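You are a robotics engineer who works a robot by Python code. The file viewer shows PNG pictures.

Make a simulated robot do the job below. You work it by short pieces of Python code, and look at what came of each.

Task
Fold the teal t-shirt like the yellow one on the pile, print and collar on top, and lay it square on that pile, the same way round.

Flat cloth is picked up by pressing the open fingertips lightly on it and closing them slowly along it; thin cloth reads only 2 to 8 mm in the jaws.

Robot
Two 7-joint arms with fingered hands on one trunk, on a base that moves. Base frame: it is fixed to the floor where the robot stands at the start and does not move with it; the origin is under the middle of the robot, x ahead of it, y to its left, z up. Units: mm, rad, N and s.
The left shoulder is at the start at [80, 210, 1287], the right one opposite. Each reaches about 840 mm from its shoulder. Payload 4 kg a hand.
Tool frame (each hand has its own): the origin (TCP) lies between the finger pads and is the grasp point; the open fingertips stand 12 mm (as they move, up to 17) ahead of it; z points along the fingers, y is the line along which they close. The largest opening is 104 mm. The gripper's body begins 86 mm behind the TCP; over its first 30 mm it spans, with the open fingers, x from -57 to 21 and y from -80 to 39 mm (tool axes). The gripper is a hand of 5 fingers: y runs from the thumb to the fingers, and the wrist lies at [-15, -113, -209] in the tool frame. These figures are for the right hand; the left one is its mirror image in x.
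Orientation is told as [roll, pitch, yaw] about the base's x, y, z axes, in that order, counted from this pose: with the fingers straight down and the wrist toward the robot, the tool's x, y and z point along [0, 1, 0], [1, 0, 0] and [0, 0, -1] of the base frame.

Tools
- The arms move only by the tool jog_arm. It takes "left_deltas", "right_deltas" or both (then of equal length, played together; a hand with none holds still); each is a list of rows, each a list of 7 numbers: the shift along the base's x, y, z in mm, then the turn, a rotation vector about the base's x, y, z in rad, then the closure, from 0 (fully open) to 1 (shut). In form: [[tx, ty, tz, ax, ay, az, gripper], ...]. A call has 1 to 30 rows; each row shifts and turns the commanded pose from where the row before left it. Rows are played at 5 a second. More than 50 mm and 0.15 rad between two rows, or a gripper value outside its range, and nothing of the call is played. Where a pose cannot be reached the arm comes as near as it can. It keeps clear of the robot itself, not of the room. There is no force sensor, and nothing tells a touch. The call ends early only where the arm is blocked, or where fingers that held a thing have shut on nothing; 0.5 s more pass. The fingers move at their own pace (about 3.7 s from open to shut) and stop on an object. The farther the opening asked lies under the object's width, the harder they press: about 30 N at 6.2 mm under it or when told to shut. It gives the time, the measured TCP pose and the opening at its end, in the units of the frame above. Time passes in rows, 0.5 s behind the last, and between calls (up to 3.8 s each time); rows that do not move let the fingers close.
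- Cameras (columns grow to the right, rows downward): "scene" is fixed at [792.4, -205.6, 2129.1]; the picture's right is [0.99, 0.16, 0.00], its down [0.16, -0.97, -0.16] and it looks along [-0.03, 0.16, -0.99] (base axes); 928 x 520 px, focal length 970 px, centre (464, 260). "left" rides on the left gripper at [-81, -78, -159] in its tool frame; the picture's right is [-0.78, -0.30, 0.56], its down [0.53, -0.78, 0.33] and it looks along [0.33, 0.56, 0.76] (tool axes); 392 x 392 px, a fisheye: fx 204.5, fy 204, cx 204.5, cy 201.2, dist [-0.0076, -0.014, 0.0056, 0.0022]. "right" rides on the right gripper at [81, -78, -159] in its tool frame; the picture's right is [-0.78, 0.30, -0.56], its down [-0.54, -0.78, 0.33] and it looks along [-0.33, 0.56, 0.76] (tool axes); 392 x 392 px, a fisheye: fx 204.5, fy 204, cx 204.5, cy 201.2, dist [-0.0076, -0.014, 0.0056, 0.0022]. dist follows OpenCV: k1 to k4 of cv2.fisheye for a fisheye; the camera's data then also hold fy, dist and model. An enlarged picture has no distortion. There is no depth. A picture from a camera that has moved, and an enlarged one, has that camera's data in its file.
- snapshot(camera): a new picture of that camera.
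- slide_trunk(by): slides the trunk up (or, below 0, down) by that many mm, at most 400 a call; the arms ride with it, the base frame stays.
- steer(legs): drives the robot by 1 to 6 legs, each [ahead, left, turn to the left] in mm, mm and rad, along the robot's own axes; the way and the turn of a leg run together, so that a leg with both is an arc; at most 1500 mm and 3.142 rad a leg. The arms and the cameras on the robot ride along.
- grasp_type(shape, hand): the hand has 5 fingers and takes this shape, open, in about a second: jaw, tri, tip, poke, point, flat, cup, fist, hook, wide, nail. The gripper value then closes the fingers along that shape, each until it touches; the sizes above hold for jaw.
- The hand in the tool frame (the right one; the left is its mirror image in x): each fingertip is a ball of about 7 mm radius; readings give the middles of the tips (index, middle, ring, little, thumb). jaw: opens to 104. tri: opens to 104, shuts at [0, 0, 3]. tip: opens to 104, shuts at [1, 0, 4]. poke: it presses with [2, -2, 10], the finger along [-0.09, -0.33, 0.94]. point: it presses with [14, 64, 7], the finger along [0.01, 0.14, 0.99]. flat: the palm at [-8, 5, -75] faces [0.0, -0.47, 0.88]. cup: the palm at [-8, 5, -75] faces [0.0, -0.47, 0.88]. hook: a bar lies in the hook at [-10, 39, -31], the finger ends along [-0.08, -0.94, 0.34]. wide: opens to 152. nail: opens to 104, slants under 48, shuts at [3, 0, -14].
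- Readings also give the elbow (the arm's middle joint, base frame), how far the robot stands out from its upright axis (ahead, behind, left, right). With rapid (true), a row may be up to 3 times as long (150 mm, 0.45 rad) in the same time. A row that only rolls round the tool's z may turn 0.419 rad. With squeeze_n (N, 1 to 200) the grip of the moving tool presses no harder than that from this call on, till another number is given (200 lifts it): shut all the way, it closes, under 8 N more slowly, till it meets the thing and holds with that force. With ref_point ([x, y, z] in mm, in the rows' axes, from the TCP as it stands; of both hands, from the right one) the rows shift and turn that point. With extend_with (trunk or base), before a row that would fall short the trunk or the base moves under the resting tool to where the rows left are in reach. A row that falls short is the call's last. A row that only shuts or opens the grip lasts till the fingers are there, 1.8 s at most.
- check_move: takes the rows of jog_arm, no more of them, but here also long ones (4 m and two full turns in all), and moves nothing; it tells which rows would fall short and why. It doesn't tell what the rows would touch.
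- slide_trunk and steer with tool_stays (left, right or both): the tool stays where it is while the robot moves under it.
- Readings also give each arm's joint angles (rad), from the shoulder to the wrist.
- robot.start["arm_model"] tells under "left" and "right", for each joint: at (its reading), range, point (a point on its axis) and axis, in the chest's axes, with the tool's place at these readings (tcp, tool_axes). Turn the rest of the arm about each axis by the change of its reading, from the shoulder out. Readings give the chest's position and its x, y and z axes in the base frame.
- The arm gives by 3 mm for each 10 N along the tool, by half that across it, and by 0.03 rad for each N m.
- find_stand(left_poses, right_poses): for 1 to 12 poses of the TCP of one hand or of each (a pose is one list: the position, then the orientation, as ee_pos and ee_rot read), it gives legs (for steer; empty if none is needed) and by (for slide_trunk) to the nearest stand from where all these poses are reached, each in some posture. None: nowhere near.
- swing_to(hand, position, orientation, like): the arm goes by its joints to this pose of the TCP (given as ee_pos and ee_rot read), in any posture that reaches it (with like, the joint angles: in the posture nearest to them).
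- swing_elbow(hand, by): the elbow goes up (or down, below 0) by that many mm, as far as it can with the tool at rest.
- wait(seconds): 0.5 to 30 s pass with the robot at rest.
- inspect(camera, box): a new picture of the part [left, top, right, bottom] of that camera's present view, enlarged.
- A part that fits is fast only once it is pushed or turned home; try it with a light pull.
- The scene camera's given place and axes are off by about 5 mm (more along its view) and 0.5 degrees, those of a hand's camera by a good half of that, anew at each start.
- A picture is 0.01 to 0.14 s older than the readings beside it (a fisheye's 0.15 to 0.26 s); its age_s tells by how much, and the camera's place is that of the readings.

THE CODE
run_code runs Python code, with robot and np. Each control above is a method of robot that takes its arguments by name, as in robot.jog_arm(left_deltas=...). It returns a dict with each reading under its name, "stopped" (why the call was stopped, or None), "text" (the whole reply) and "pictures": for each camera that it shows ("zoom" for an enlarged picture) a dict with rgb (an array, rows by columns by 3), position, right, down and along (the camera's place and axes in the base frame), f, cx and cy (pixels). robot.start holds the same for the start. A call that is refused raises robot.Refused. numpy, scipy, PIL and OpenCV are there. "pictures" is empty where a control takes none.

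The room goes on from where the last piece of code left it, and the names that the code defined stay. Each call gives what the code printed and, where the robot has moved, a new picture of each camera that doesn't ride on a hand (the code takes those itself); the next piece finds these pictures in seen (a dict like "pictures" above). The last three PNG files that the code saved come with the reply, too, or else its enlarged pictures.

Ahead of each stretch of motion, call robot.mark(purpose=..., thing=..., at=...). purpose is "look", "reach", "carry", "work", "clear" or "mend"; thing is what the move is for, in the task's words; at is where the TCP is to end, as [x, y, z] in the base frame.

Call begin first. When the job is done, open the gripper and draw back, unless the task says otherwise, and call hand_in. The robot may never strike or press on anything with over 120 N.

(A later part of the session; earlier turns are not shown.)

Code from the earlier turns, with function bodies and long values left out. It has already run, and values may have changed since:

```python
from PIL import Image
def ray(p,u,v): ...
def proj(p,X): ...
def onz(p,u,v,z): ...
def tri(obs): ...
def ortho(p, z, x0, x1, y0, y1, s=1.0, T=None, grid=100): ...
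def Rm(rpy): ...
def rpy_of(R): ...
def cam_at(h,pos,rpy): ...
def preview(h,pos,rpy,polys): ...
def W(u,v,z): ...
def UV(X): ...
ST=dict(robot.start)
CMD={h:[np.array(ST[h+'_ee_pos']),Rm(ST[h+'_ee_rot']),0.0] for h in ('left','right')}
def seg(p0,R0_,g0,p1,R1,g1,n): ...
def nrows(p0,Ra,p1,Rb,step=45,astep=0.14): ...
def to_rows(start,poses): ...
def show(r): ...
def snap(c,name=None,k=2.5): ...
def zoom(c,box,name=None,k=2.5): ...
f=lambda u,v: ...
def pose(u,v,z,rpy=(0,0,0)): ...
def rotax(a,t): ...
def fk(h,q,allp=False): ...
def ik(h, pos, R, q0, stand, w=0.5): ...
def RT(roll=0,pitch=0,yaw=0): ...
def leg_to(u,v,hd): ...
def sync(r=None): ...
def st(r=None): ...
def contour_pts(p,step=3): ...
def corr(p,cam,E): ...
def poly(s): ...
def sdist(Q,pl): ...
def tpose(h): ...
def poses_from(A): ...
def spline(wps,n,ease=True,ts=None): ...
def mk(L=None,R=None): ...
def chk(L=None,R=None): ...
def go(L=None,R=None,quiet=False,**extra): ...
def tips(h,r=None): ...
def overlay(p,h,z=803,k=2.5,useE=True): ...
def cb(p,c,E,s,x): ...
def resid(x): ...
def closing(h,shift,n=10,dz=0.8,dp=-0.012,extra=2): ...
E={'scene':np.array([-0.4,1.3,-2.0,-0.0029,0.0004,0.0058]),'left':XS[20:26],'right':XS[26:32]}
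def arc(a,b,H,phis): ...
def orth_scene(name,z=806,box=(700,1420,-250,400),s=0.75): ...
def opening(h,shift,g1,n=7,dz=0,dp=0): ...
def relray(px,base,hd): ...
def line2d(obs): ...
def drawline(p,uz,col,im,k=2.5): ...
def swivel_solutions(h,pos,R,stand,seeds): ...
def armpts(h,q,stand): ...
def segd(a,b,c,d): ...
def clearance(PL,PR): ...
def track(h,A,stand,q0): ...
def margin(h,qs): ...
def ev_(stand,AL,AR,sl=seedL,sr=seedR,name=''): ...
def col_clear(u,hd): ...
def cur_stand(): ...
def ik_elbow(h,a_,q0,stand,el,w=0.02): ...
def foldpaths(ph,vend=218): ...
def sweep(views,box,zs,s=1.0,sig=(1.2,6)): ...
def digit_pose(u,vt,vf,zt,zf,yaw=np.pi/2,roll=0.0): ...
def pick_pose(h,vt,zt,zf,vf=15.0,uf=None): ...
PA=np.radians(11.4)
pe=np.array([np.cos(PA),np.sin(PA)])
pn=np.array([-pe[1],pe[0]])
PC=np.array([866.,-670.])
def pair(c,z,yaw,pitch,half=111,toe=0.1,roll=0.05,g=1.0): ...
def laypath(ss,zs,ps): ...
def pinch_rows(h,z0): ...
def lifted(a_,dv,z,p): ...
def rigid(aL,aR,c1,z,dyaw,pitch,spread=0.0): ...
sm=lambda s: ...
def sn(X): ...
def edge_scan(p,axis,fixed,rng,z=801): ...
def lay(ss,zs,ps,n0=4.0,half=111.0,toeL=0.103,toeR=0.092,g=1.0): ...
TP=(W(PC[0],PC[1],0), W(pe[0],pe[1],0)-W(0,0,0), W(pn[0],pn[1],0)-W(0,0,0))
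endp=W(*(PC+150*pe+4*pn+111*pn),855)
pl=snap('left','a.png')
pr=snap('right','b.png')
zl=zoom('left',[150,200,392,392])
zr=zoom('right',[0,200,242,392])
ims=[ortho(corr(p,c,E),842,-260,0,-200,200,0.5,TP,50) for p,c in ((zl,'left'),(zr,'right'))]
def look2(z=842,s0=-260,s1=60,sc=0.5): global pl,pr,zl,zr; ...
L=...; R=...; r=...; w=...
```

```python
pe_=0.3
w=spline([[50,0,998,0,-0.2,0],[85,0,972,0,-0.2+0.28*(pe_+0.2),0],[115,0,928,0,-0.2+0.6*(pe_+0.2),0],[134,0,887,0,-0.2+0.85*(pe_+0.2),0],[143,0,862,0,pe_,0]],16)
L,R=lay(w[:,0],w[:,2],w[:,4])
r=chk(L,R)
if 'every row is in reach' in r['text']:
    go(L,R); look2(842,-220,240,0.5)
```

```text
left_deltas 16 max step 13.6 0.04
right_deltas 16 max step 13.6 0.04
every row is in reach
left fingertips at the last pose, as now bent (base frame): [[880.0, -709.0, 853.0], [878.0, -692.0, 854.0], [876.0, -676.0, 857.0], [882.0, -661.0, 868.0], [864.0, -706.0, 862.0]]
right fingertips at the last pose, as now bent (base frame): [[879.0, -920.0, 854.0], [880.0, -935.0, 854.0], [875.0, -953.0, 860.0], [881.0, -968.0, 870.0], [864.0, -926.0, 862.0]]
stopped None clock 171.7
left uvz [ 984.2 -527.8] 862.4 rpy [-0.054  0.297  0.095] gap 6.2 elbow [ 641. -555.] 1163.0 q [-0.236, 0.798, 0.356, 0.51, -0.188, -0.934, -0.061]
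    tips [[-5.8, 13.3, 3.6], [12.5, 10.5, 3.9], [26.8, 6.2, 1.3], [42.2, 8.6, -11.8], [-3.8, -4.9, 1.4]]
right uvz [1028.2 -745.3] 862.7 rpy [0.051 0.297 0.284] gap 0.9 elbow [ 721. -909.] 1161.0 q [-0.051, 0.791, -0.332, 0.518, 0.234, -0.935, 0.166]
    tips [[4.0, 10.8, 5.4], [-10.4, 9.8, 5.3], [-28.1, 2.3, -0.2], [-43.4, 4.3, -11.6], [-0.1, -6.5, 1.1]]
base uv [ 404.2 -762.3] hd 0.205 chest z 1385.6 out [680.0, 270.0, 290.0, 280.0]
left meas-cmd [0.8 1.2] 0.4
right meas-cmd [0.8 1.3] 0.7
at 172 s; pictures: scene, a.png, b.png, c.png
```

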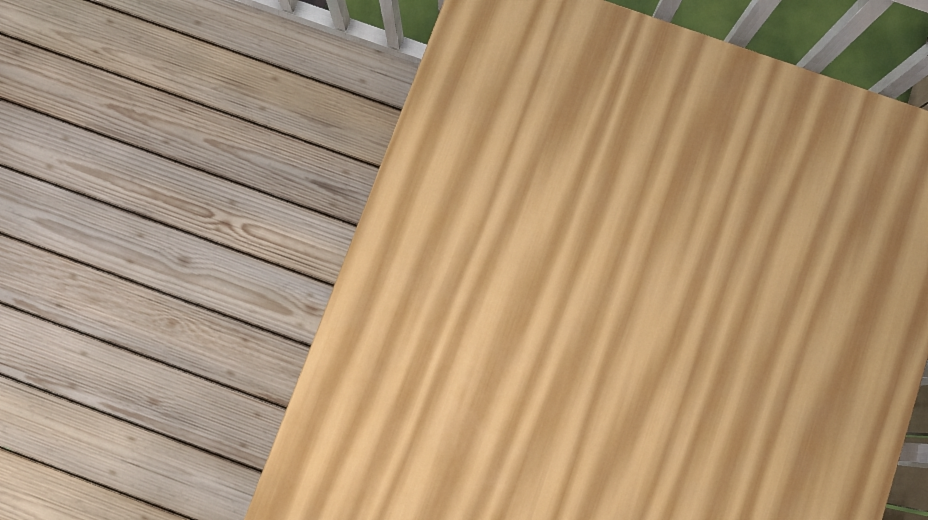

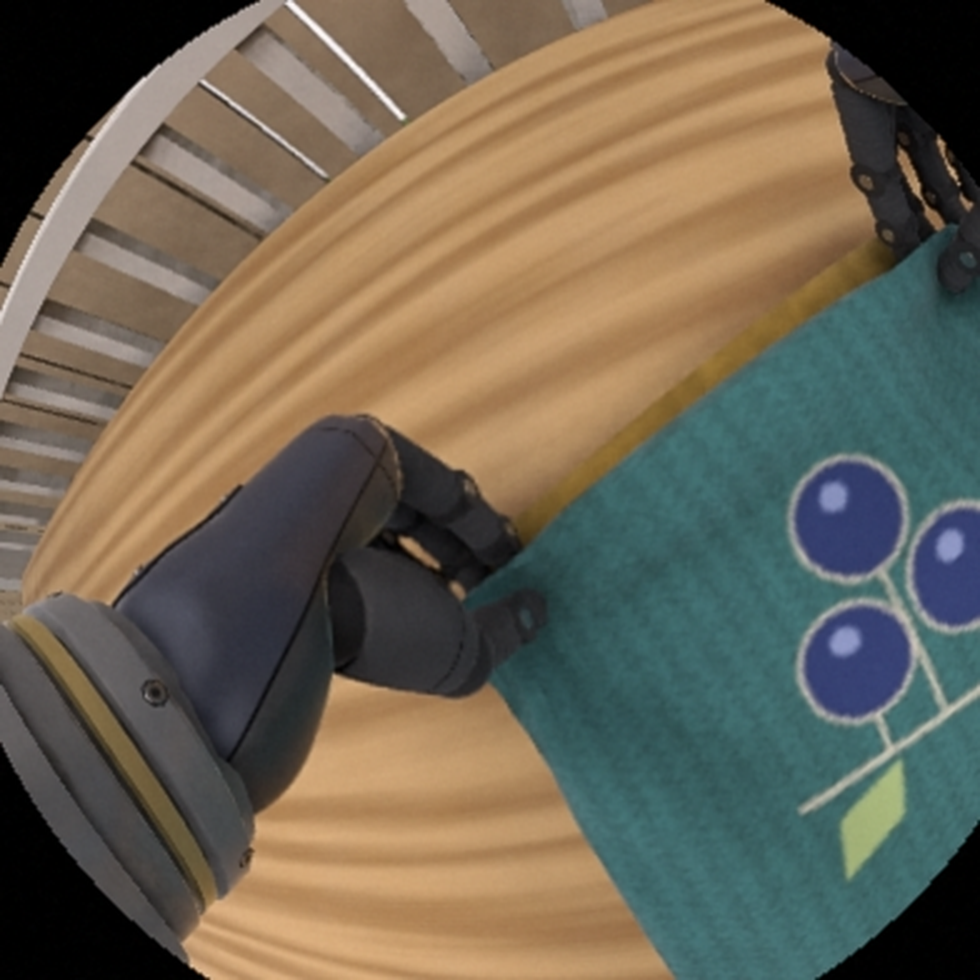

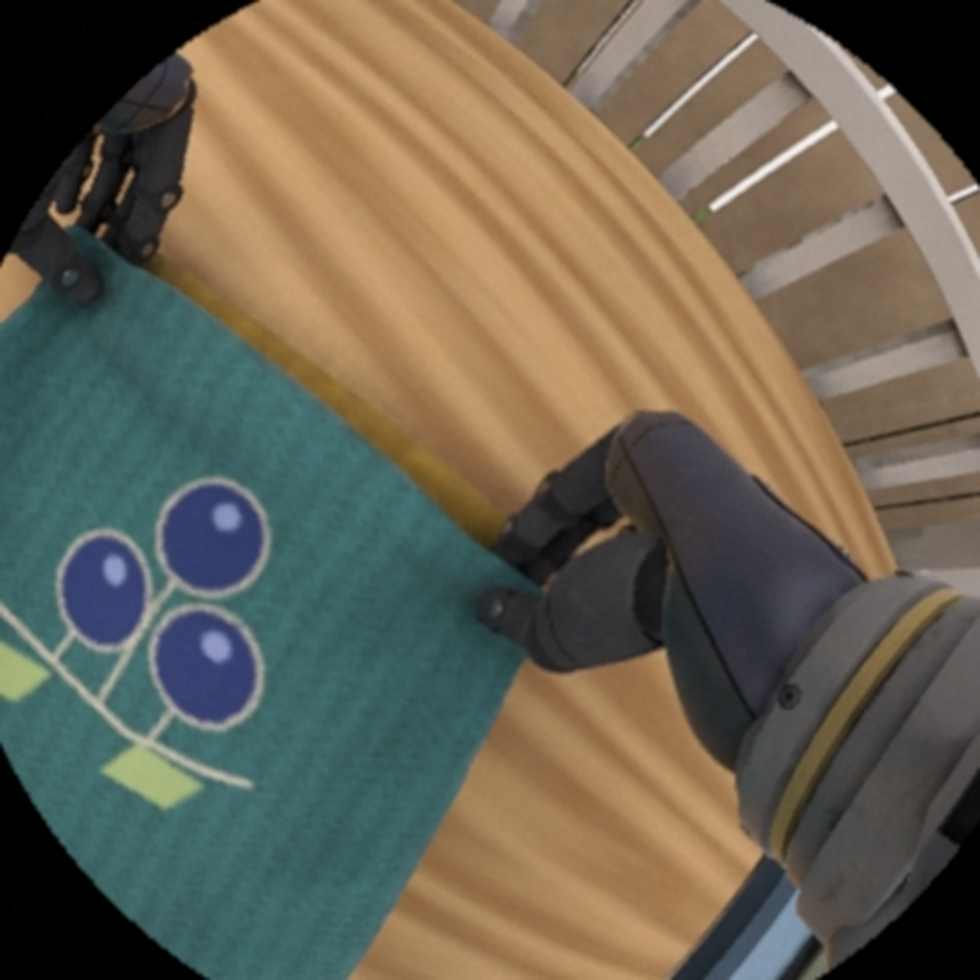

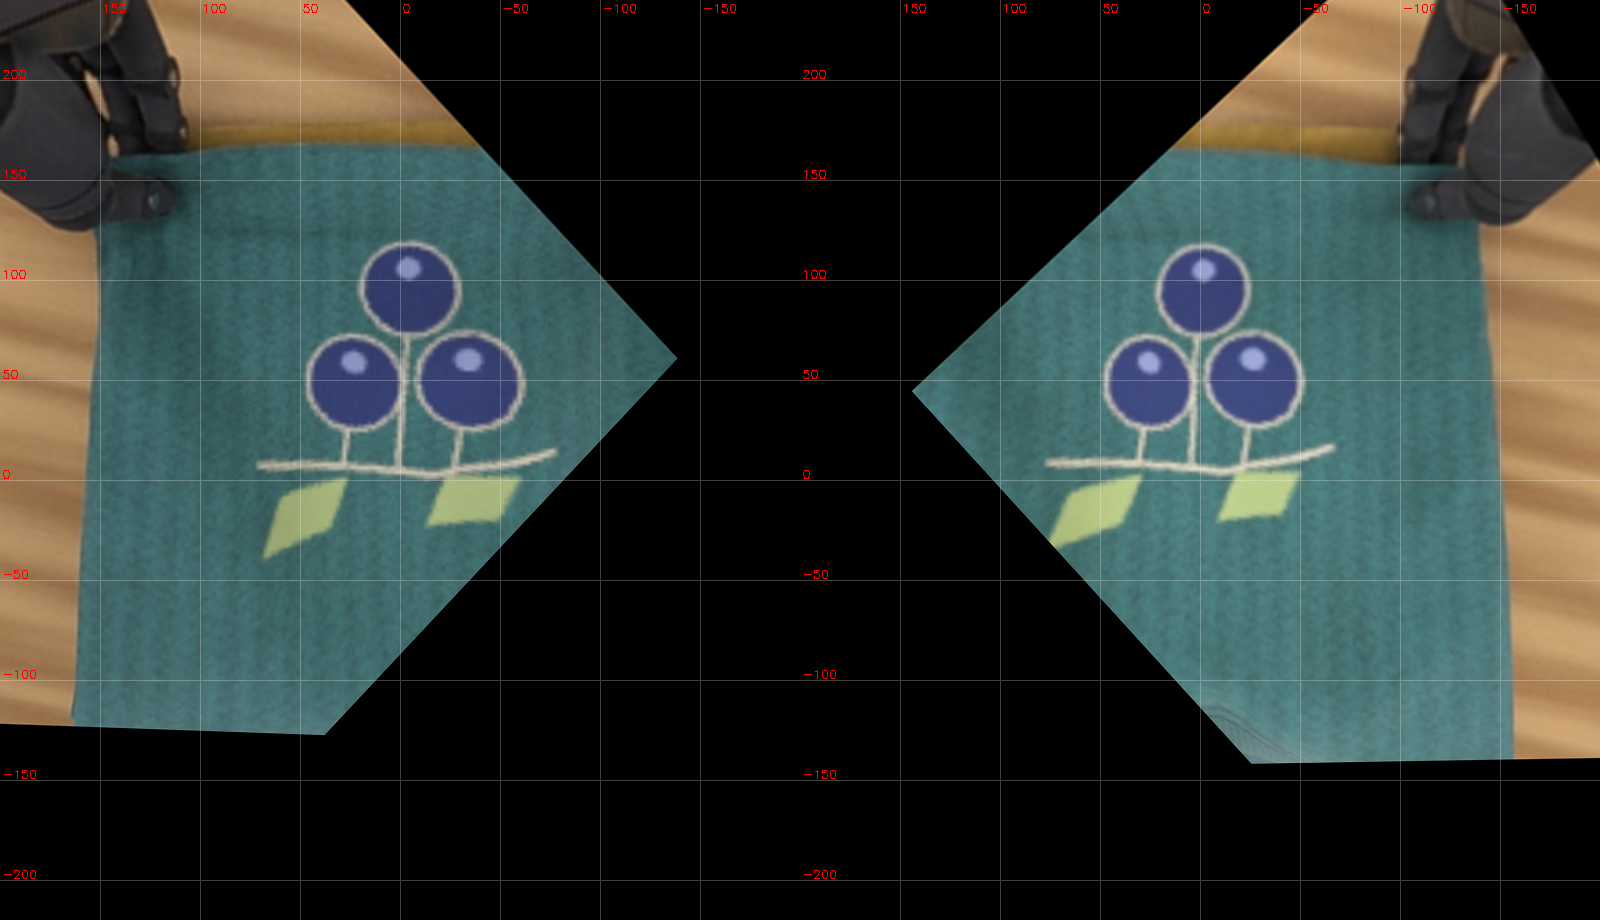

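```python
n=10
s_=np.arange(1,n+1)/n
L,R=lay(143+23*s_,862-2*s_,0.3-0.05*s_)
L[:,6]=R[:,6]=0.96+(0.52-0.96)*s_
r=chk(L,R)
if 'every row is in reach' in r['text']:
    robot.mark(purpose="clear",thing="the folded teal t-shirt, let go on the pile",at=[float(x) for x in W(L[-1,0],L[-1,1],L[-1,2])])
    go(L,R); look2(846,-220,240,0.5)
```

```text
left_deltas 10 max step 2.3 0.005
right_deltas 10 max step 2.3 0.005
every row is in reach
left fingertips at the last pose, as now bent (base frame): [[902.0, -709.0, 852.0], [902.0, -692.0, 852.0], [899.0, -676.0, 855.0], [905.0, -661.0, 867.0], [886.0, -706.0, 860.0]]
right fingertips at the last pose, as now bent (base frame): [[902.0, -920.0, 853.0], [903.0, -935.0, 852.0], [898.0, -953.0, 858.0], [904.0, -968.0, 869.0], [886.0, -926.0, 860.0]]
stopped None clock 174.1
left uvz [1007.5 -523.4] 859.3 rpy [-0.049  0.251  0.097] gap 48.4 elbow [ 659. -547.] 1180.0 q [-0.197, 0.88, 0.34, 0.346, -0.209, -0.813, -0.045]
    tips [[-6.4, 30.8, 3.4], [10.9, 31.8, 3.9], [27.3, 32.0, 1.2], [43.2, 35.2, -12.3], [0.0, -32.8, 3.1]]
right uvz [1051.5 -740.9] 859.8 rpy [0.056 0.251 0.287] gap 47.7 elbow [ 736. -899.] 1177.0 q [-0.073, 0.869, -0.316, 0.363, 0.258, -0.817, 0.133]
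    tips [[5.7, 31.4, 4.0], [-10.8, 31.4, 4.3], [-26.9, 31.7, -0.2], [-42.8, 33.9, -12.3], [0.7, -31.6, 3.1]]
base uv [ 404.2 -762.3] hd 0.205 chest z 1385.5 out [710.0, 270.0, 290.0, 280.0]
left meas-cmd [1.5 1.1] -0.7
right meas-cmd [1.6 1.2] -0.2
at 174 s; pictures: scene, a.png, b.png, c.png
```

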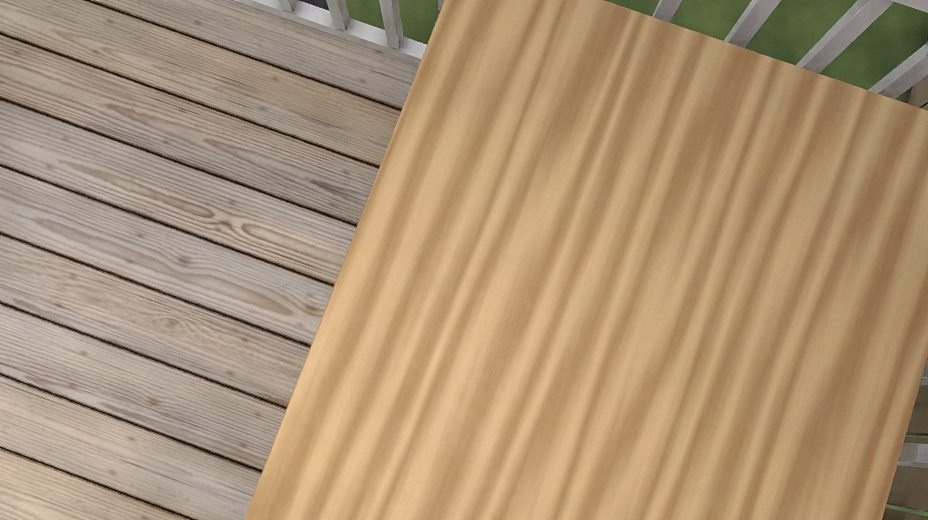

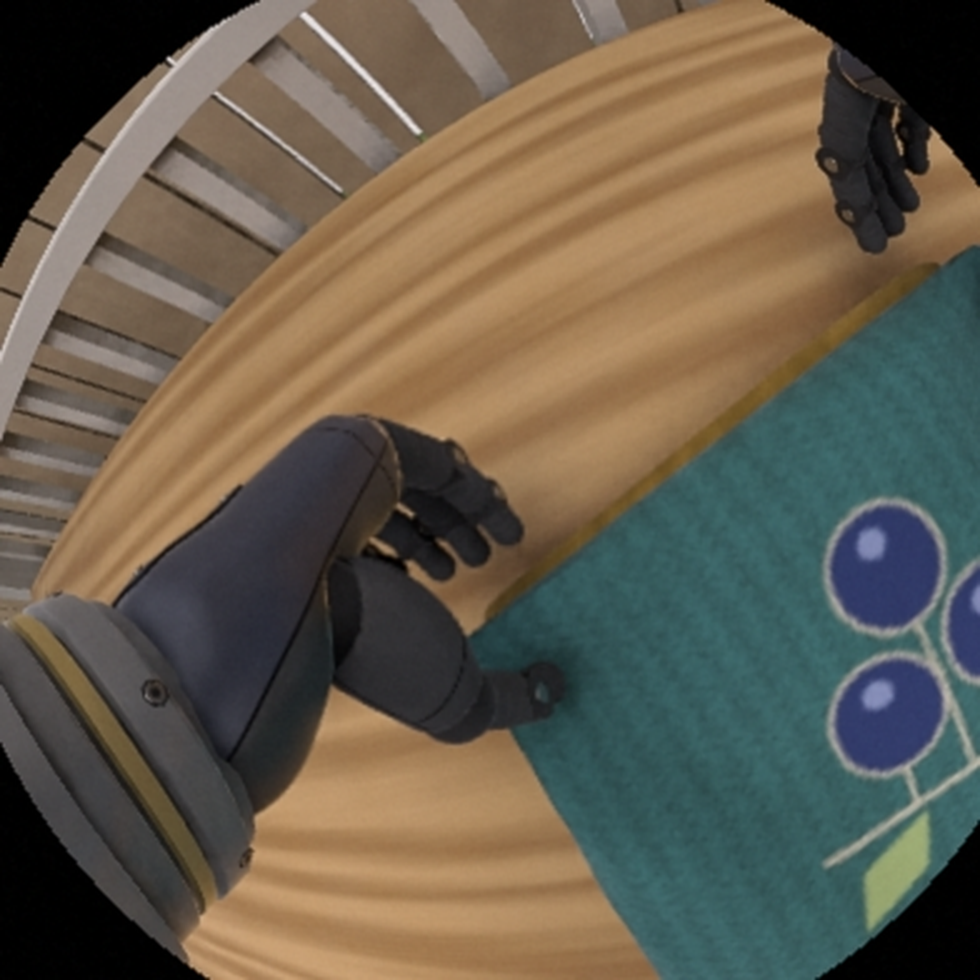

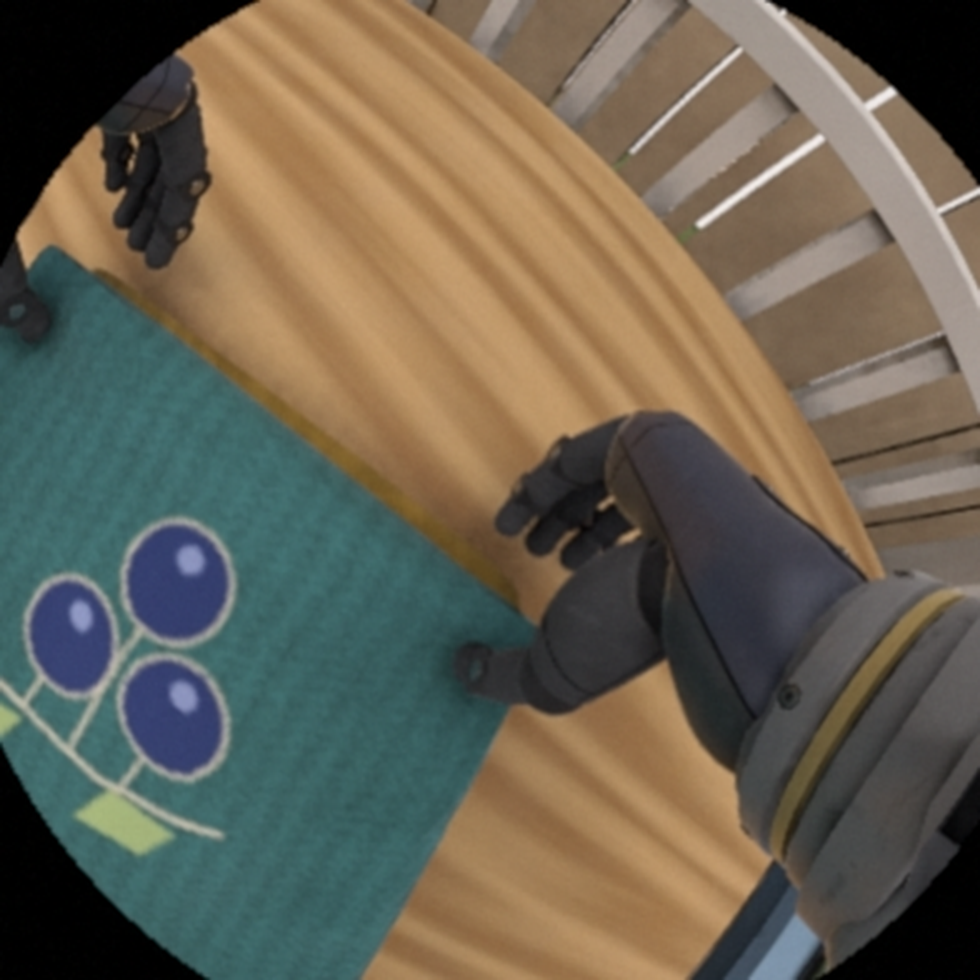

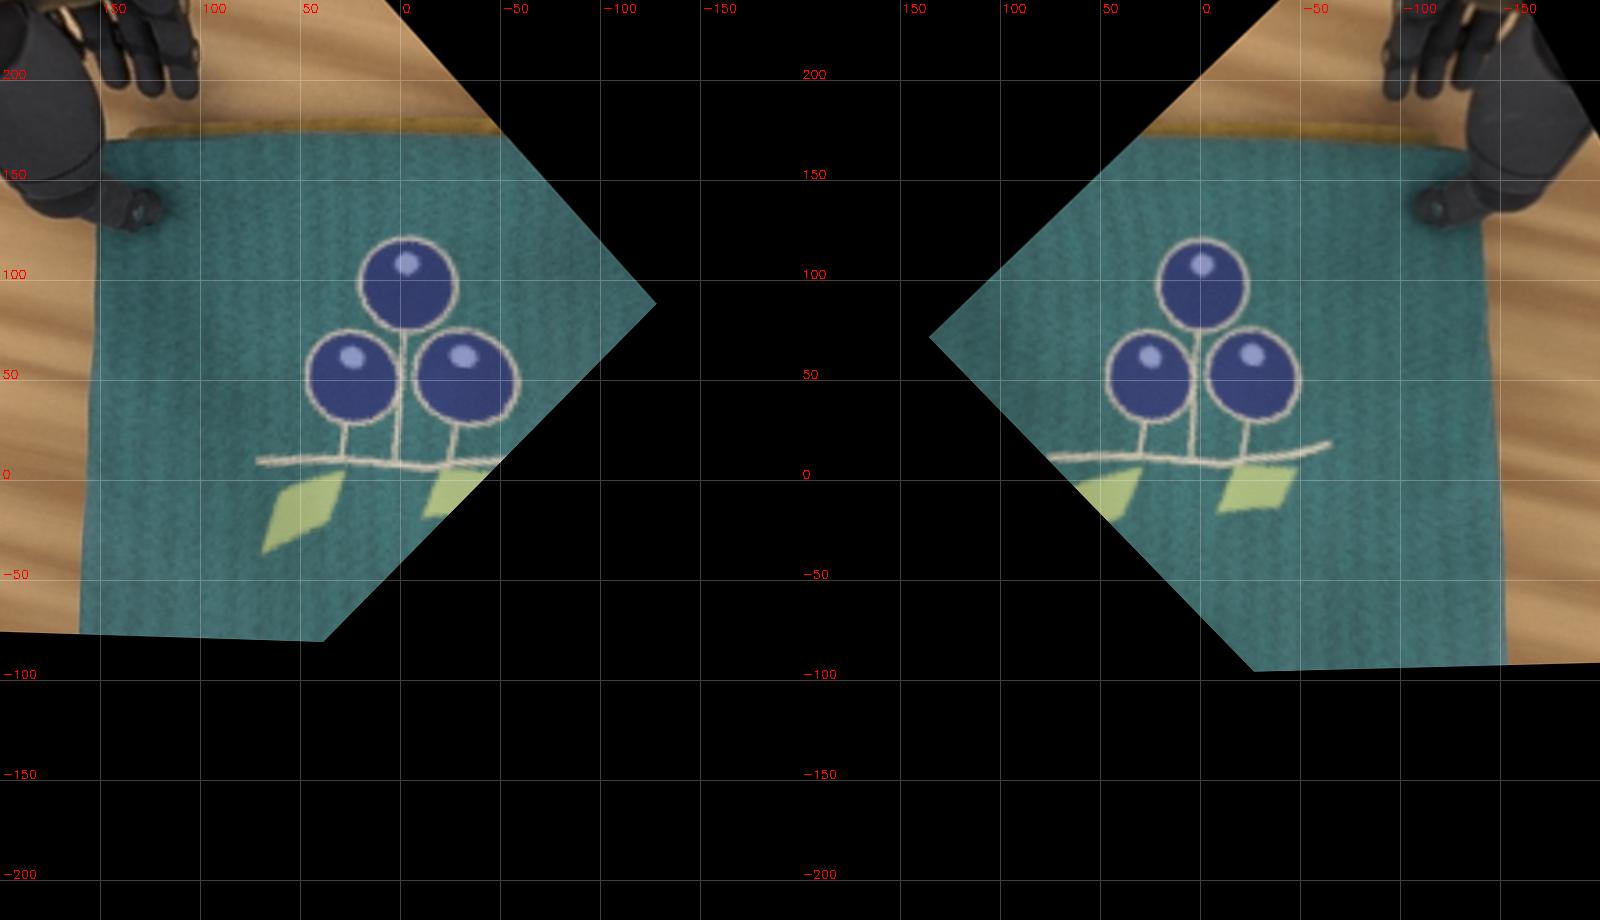

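```python
def pose_sn(s,n,z,roll,pitch,yaw,g):
    c=PC+s*pe+n*pn; return np.r_[c,z,roll,pitch,PA+yaw,g]
L0,R0=tpose('left'),tpose('right')
L=spline([L0,pose_sn(165,116,905,-0.052,0.2,-0.11,0.42),pose_sn(90,160,990,-0.05,0.08,-0.2,0.2),pose_sn(-150,262,1050,-0.05,-0.05,-0.4,0.0)],18)
R=spline([R0,pose_sn(165,-108,905,0.05,0.2,0.10,0.42),pose_sn(90,-152,990,0.05,0.08,0.2,0.2),pose_sn(-150,-254,1050,0.05,-0.05,0.4,0.0)],18)
L[:,6]=np.clip(L[:,6],0,1); R[:,6]=np.clip(R[:,6],0,1)
print(np.c_[L[:5,2],L[:5,6]].round(2))
r=chk(L,R)
if 'every row is in reach' in r['text']:
    robot.mark(purpose="clear",thing="hands clear of the pile",at=[float(x) for x in W(L[-1,0],L[-1,1],L[-1,2])])
    go(L,R)
    pl=snap('left','a.png'); pr=snap('right','b.png')
    ims=[ortho(corr(p,c,E),845,-260,240,-220,220,0.55,TP,50) for p,c in ((pl,'left'),(pr,'right'))]
    Image.fromarray(np.hstack(ims)).save('c.png')
```

```text
[[873.75   0.49]
 [890.82   0.45]
 [908.8    0.41]
 [927.98   0.36]
 [948.21   0.31]]
Traceback (most recent call last):
  File "code17", line 19, in mk
    if A is not None: kw[h+'_deltas']=to_rows(CMD[h],poses_from(A))
                                                     ~~~~~~~~~~^^^
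  File "code17", line 7, in poses_from
    return [(W(*a[:3]),RT(*a[3:6]),float(a[6])) for a in A]
                       ~~^^^^^^^^^
  File "code11", line 24, in RT
    def RT(roll=0,pitch=0,yaw=0): return rotax([0,0,1],th)@Rm([roll,pitch,yaw])
                                                           ~~^^^^^^^^^^^^^^^^^^
  File "code5", line 4, in Rm
    def Rm(rpy): return Rot.from_euler('xyz',rpy).as_matrix()@R0
                        ~~~~~~~~~~~~~~~~~~~~~~~~~~~~~~~~~~~~~^~~
ValueError: matmul: Input operand 1 has a mismatch in its core dimension 0, with gufunc signature (n?,k),(k,m?)->(n?,m?) (size 7 is different from 3)
at 174 s; pictures: none, as the robot has not moved
```

```python
R0=np.array([[0,1,0],[1,0,0],[0,0,-1]],float).T
print(np.abs(Rm(ST['left_ee_rot'])-CMD['left'][1]).max().round(3), tpose('left').round(3), tpose('right').round(3))
r=chk(L,R)
if 'every row is in reach' in r['text']:
    robot.mark(purpose="clear",thing="hands clear of the pile",at=[float(x) for x in W(L[-1,0],L[-1,1],L[-1,2])])
    go(L,R)
    pl=snap('left','a.png'); pr=snap('right','b.png')
    ims=[ortho(corr(p,c,E),845,-260,240,-220,220,0.55,TP,50) for p,c in ((pl,'left'),(pr,'right'))]
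    Image.fromarray(np.hstack(ims)).save('c.png')
```

```text
0.003 [1005.994 -524.458  860.      -0.052    0.25     0.096    0.52 ] [1049.874 -742.078  860.       0.05     0.25     0.291    0.52 ]
left_deltas 18 max step 31.1 0.036
right_deltas 18 max step 31.0 0.038
every row is in reach
left fingertips at the last pose, as now bent (base frame): [[600.0, -577.0, 1047.0], [607.0, -561.0, 1046.0], [613.0, -546.0, 1049.0], [622.0, -532.0, 1061.0], [543.0, -547.0, 1045.0]]
right fingertips at the last pose, as now bent (base frame): [[606.0, -1057.0, 1048.0], [613.0, -1073.0, 1047.0], [619.0, -1087.0, 1050.0], [627.0, -1102.0, 1062.0], [549.0, -1088.0, 1046.0]]
stopped None clock 178.7
left uvz [ 668.1 -441.4] 1049.4 rpy [-0.052 -0.049 -0.201] gap 98.0 elbow [ 363. -567.] 1096.0 q [-0.042, -0.22, 0.684, 2.225, 0.738, -1.628, -0.784]
    tips [[-5.9, 54.6, 4.2], [11.2, 58.9, 4.4], [28.1, 58.8, 0.4], [43.0, 54.8, -18.2], [-0.7, -59.1, 2.0]]
right uvz [ 769.5 -948. ] 1051.0 rpy [ 0.056 -0.052  0.595] gap 101.7 elbow [ 457. -916.] 1095.0 q [0.693, -0.195, 0.019, 2.253, 0.646, -1.705, -0.878]
    tips [[5.2, 57.7, 3.9], [-10.9, 58.8, 3.9], [-27.8, 59.8, 0.6], [-43.2, 57.0, -19.2], [-0.3, -58.7, 0.5]]
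base uv [ 404.2 -762.3] hd 0.205 chest z 1385.7 out [400.0, 270.0, 390.0, 380.0]
left meas-cmd [1.  1.4] -0.6
right meas-cmd [0.3 0.6] 1.0
at 179 s; pictures: scene, a.png, b.png, c.png
```

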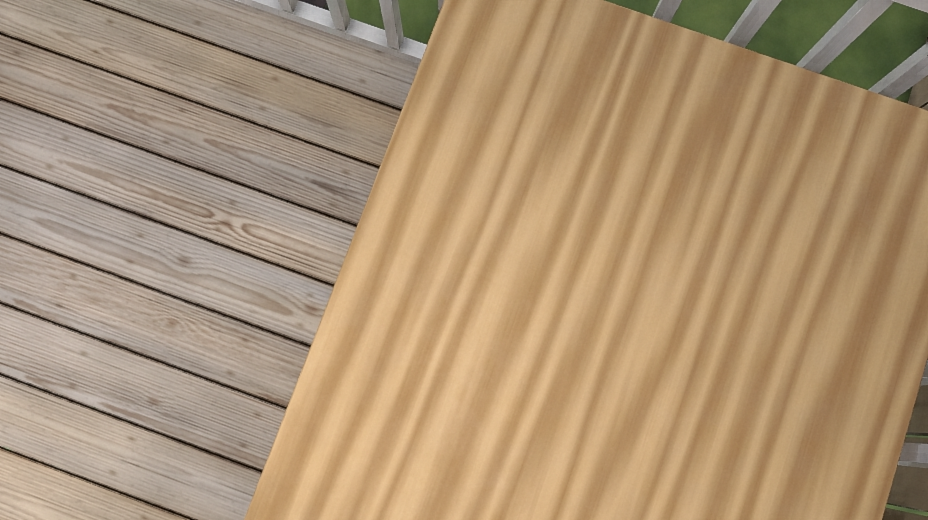

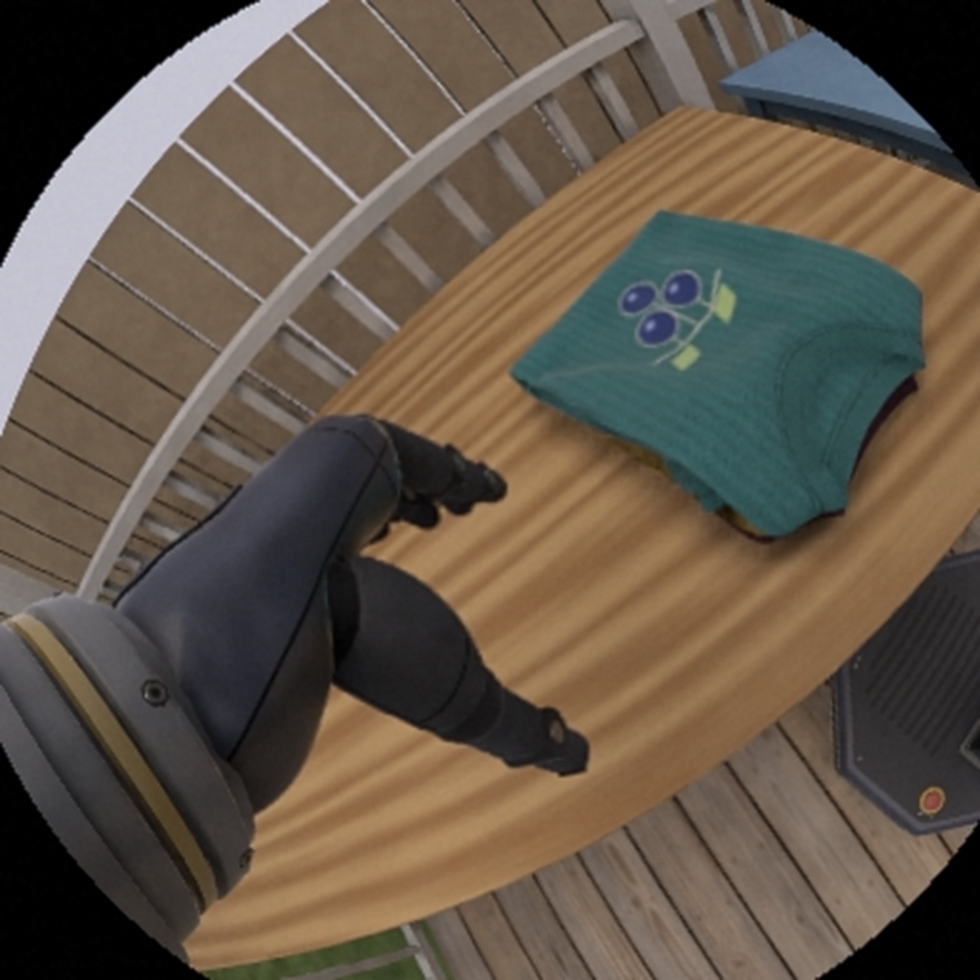

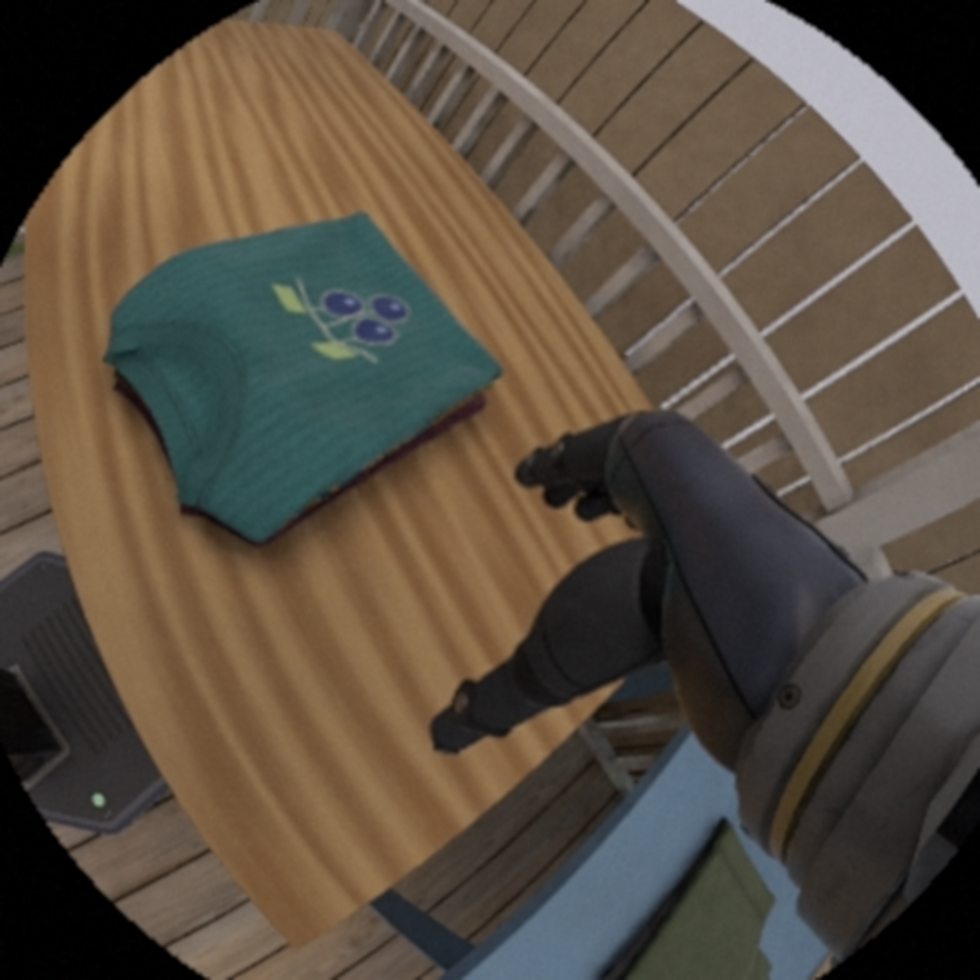

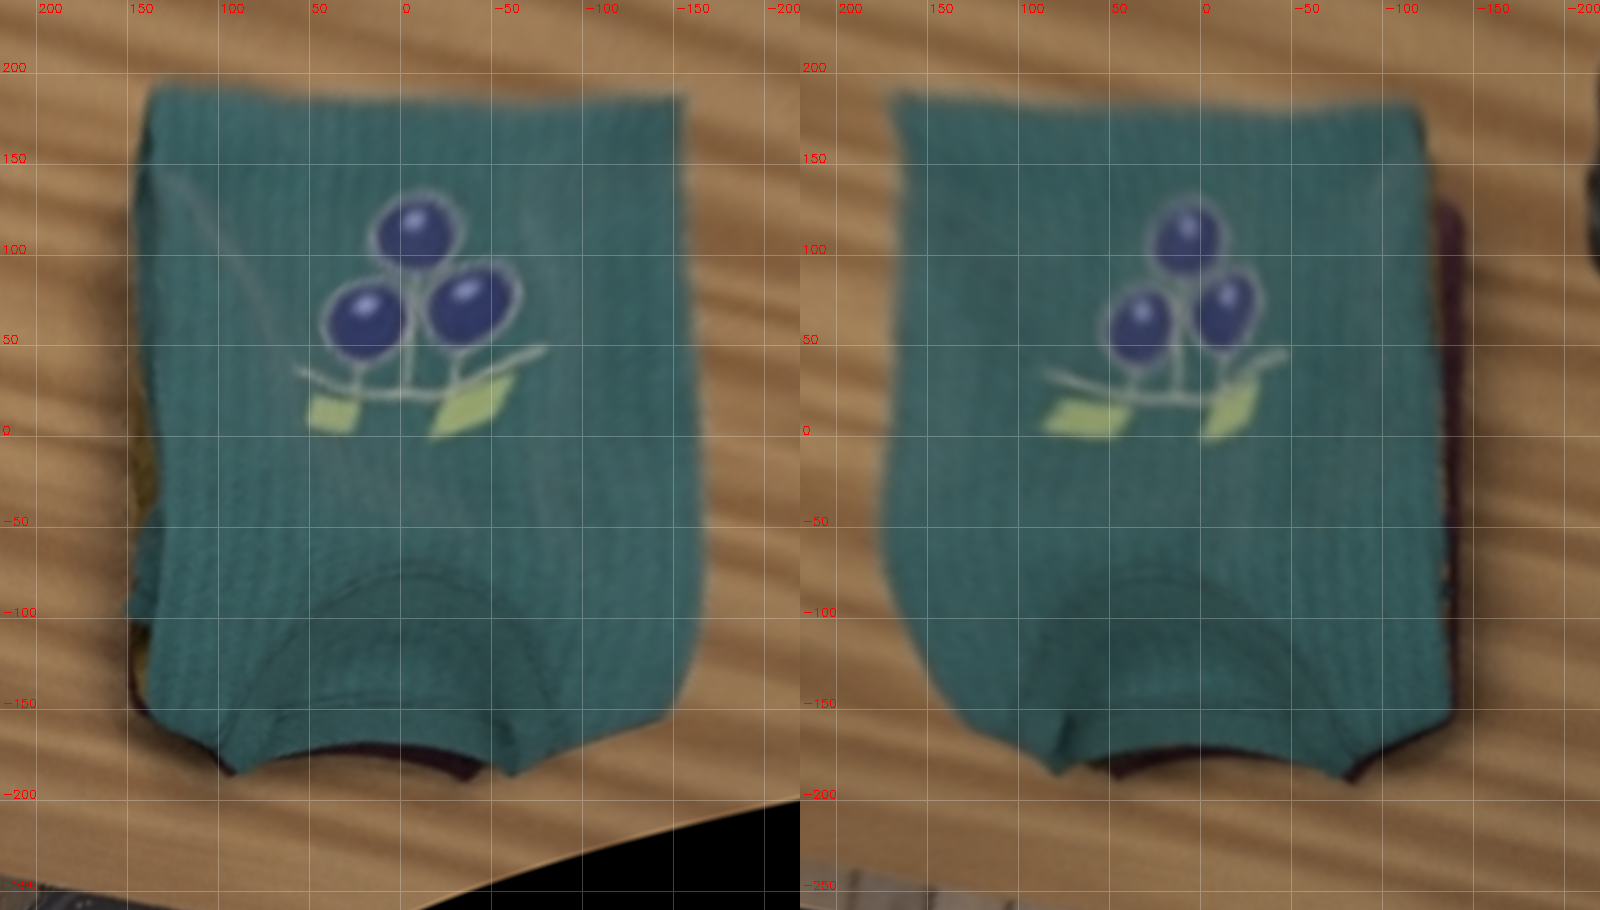

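```python
ZL=zoom('left',[195,65,380,250],'a.png'); ZR=zoom('right',[30,65,215,250],'b.png')
ZL2=zoom('left',[235,150,325,240],'c.png')
```

```text
at 179 s; pictures: a.png, b.png, c.png
```

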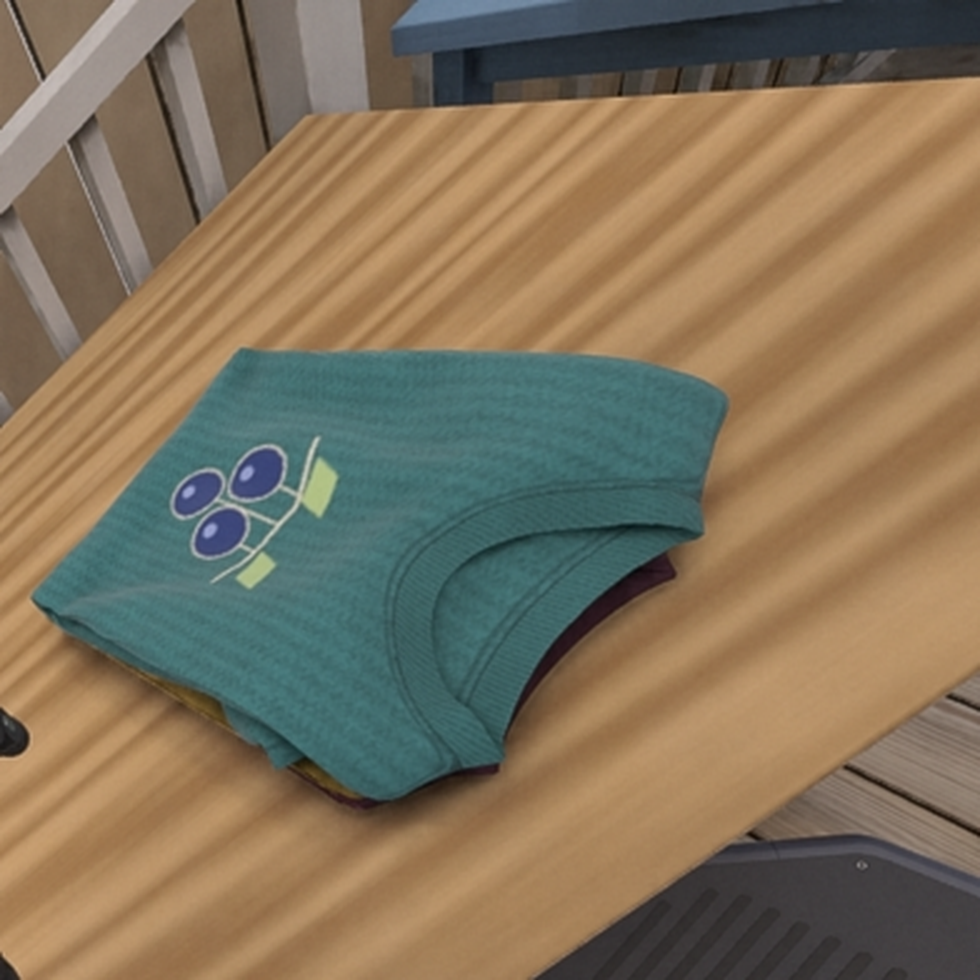

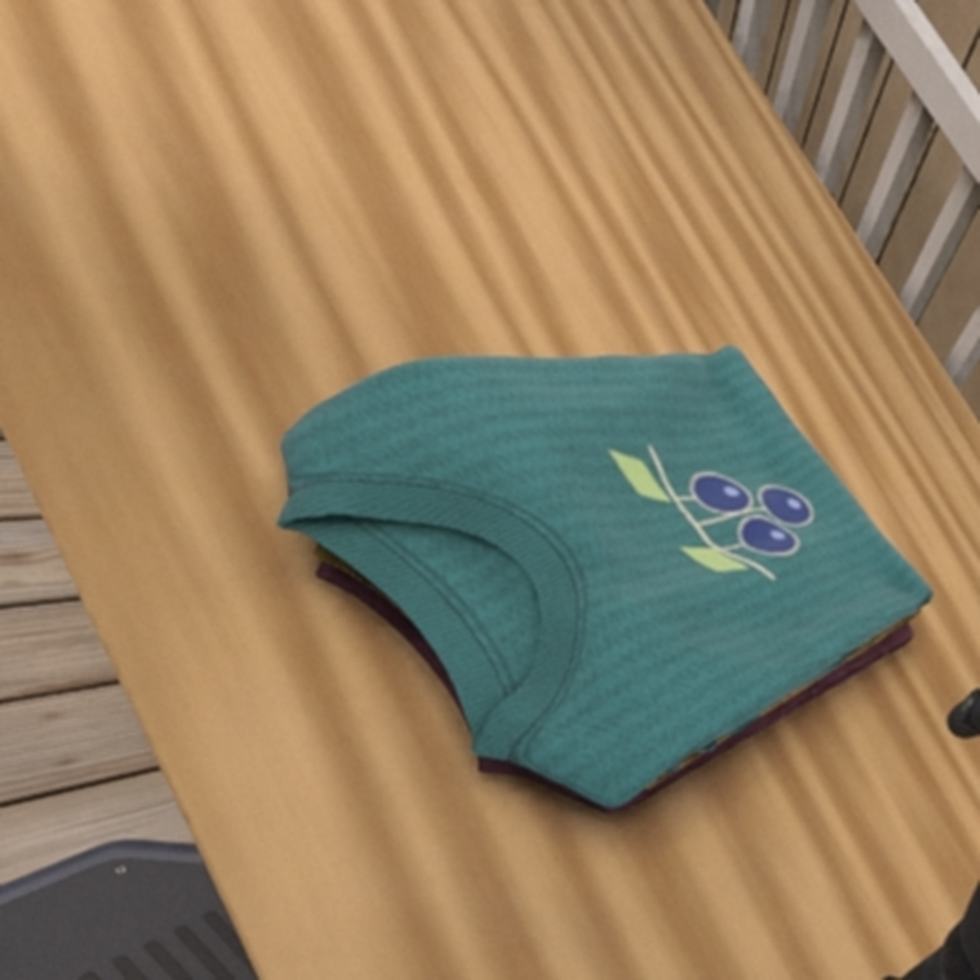

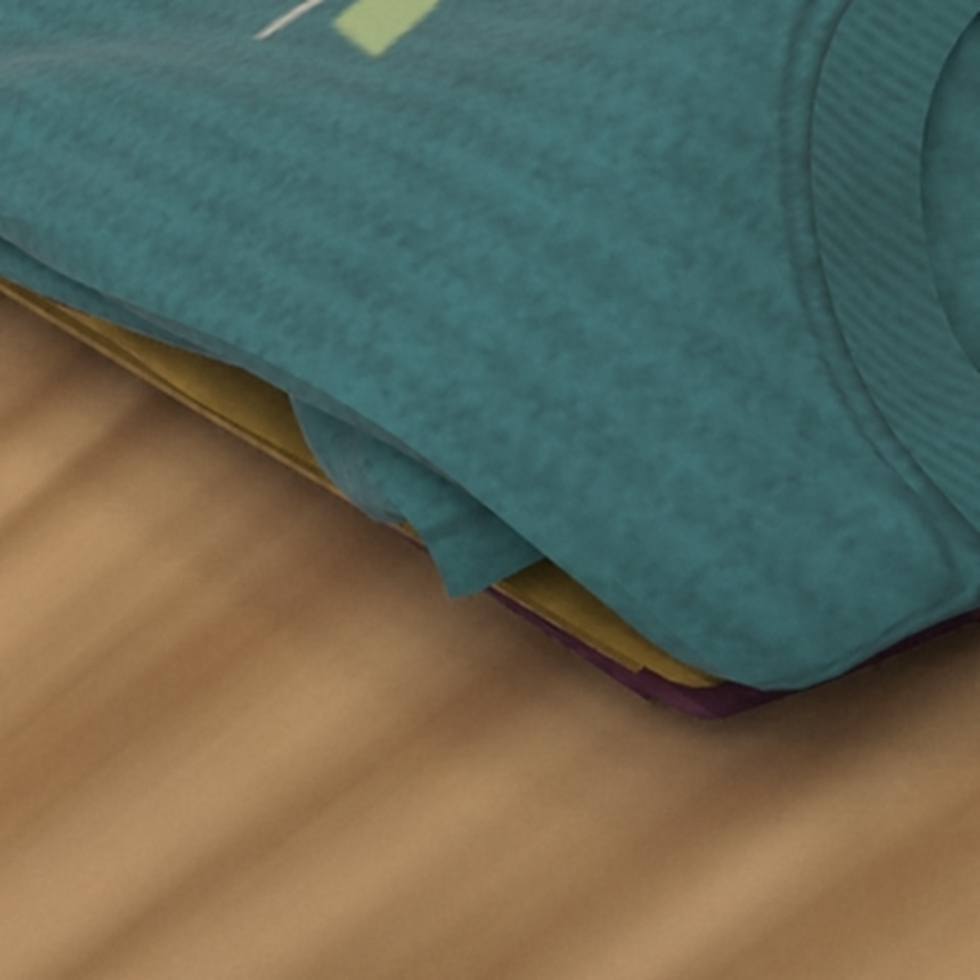

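```python
A_=zoom('left',[195,80,380,225]); B_=zoom('right',[35,80,205,225])
A_=corr(A_,'left',E); B_=corr(B_,'right',E)
ZLc=corr(ZL,'left',E); ZRc=corr(ZR,'right',E)
def f(u,v,k=2.5): return ((u+0.5)/k-0.5,(v+0.5)/k-0.5)
pairs={'foldL':((33,598),(735,347)),'foldR':((243,349),(932,598)),
'berry far':((189,493),(793,505)),'berryL':((209,531),(731,492)),'berryR':((246,473),(777,536)),
'twigL':((212,581),(651,447)),'twigR':((318,437),(774,577)),'leafL tip':((250,589),(610,450)),
'collar tipL':((499,762),(278,524)),'collar tipR':((703,536),(478,757)),'shoulderR':((727,400),(615,807)),'shoulderL':((380,800),(283,440)),
'purple tipL':((498,771),(318,574)),'purple tipR':((676,576),(479,770))}
for k,(a,b) in pairs.items():
    X,res=tri([(ZLc,*f(*a)),(ZRc,*f(*b))]); print(k,sn(X).round(0),X[2].round(0),np.round(res,1))
print(sn(ZLc['position']),ZLc['position'][2],sn(ZRc['position']),ZRc['position'][2])
ZL3=zoom('left',[250,165,310,225],'a.png'); ZL4=zoom('left',[200,130,280,210],'b.png'); ZR3=zoom('right',[100,150,180,230],'c.png')
```

```text
foldL [158. 143.] 869.0 [0.3 0.3]
foldR [ 152. -130.] 867.0 [0.7 0.7]
berry far [107.  -1.] 853.0 [0.5 0.5]
berryL [63. 25.] 853.0 [0.7 0.7]
berryR [ 66. -25.] 859.0 [1. 1.]
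twigL [20. 67.] 864.0 [0.2 0.2]
twigR [ 28. -59.] 868.0 [0.2 0.2]
leafL tip [-14.  65.] 871.0 [0. 0.]
collar tipL [-185.   86.] 836.0 [0.6 0.6]
collar tipR [-185.  -72.] 830.0 [0.6 0.6]
shoulderR [-155. -139.] 848.0 [1.7 1.7]
shoulderL [-154.  136.] 837.0 [2.2 2.2]
purple tipL [-180.   77.] 801.0 [0.3 0.3]
purple tipR [-183.  -68.] 800.0 [0.3 0.3]
[-253.97665916  228.6316533 ] 1205.6597580790628 [-261.72225615 -222.32514006] 1213.6763354963934
at 179 s; pictures: a.png, b.png, c.png
```

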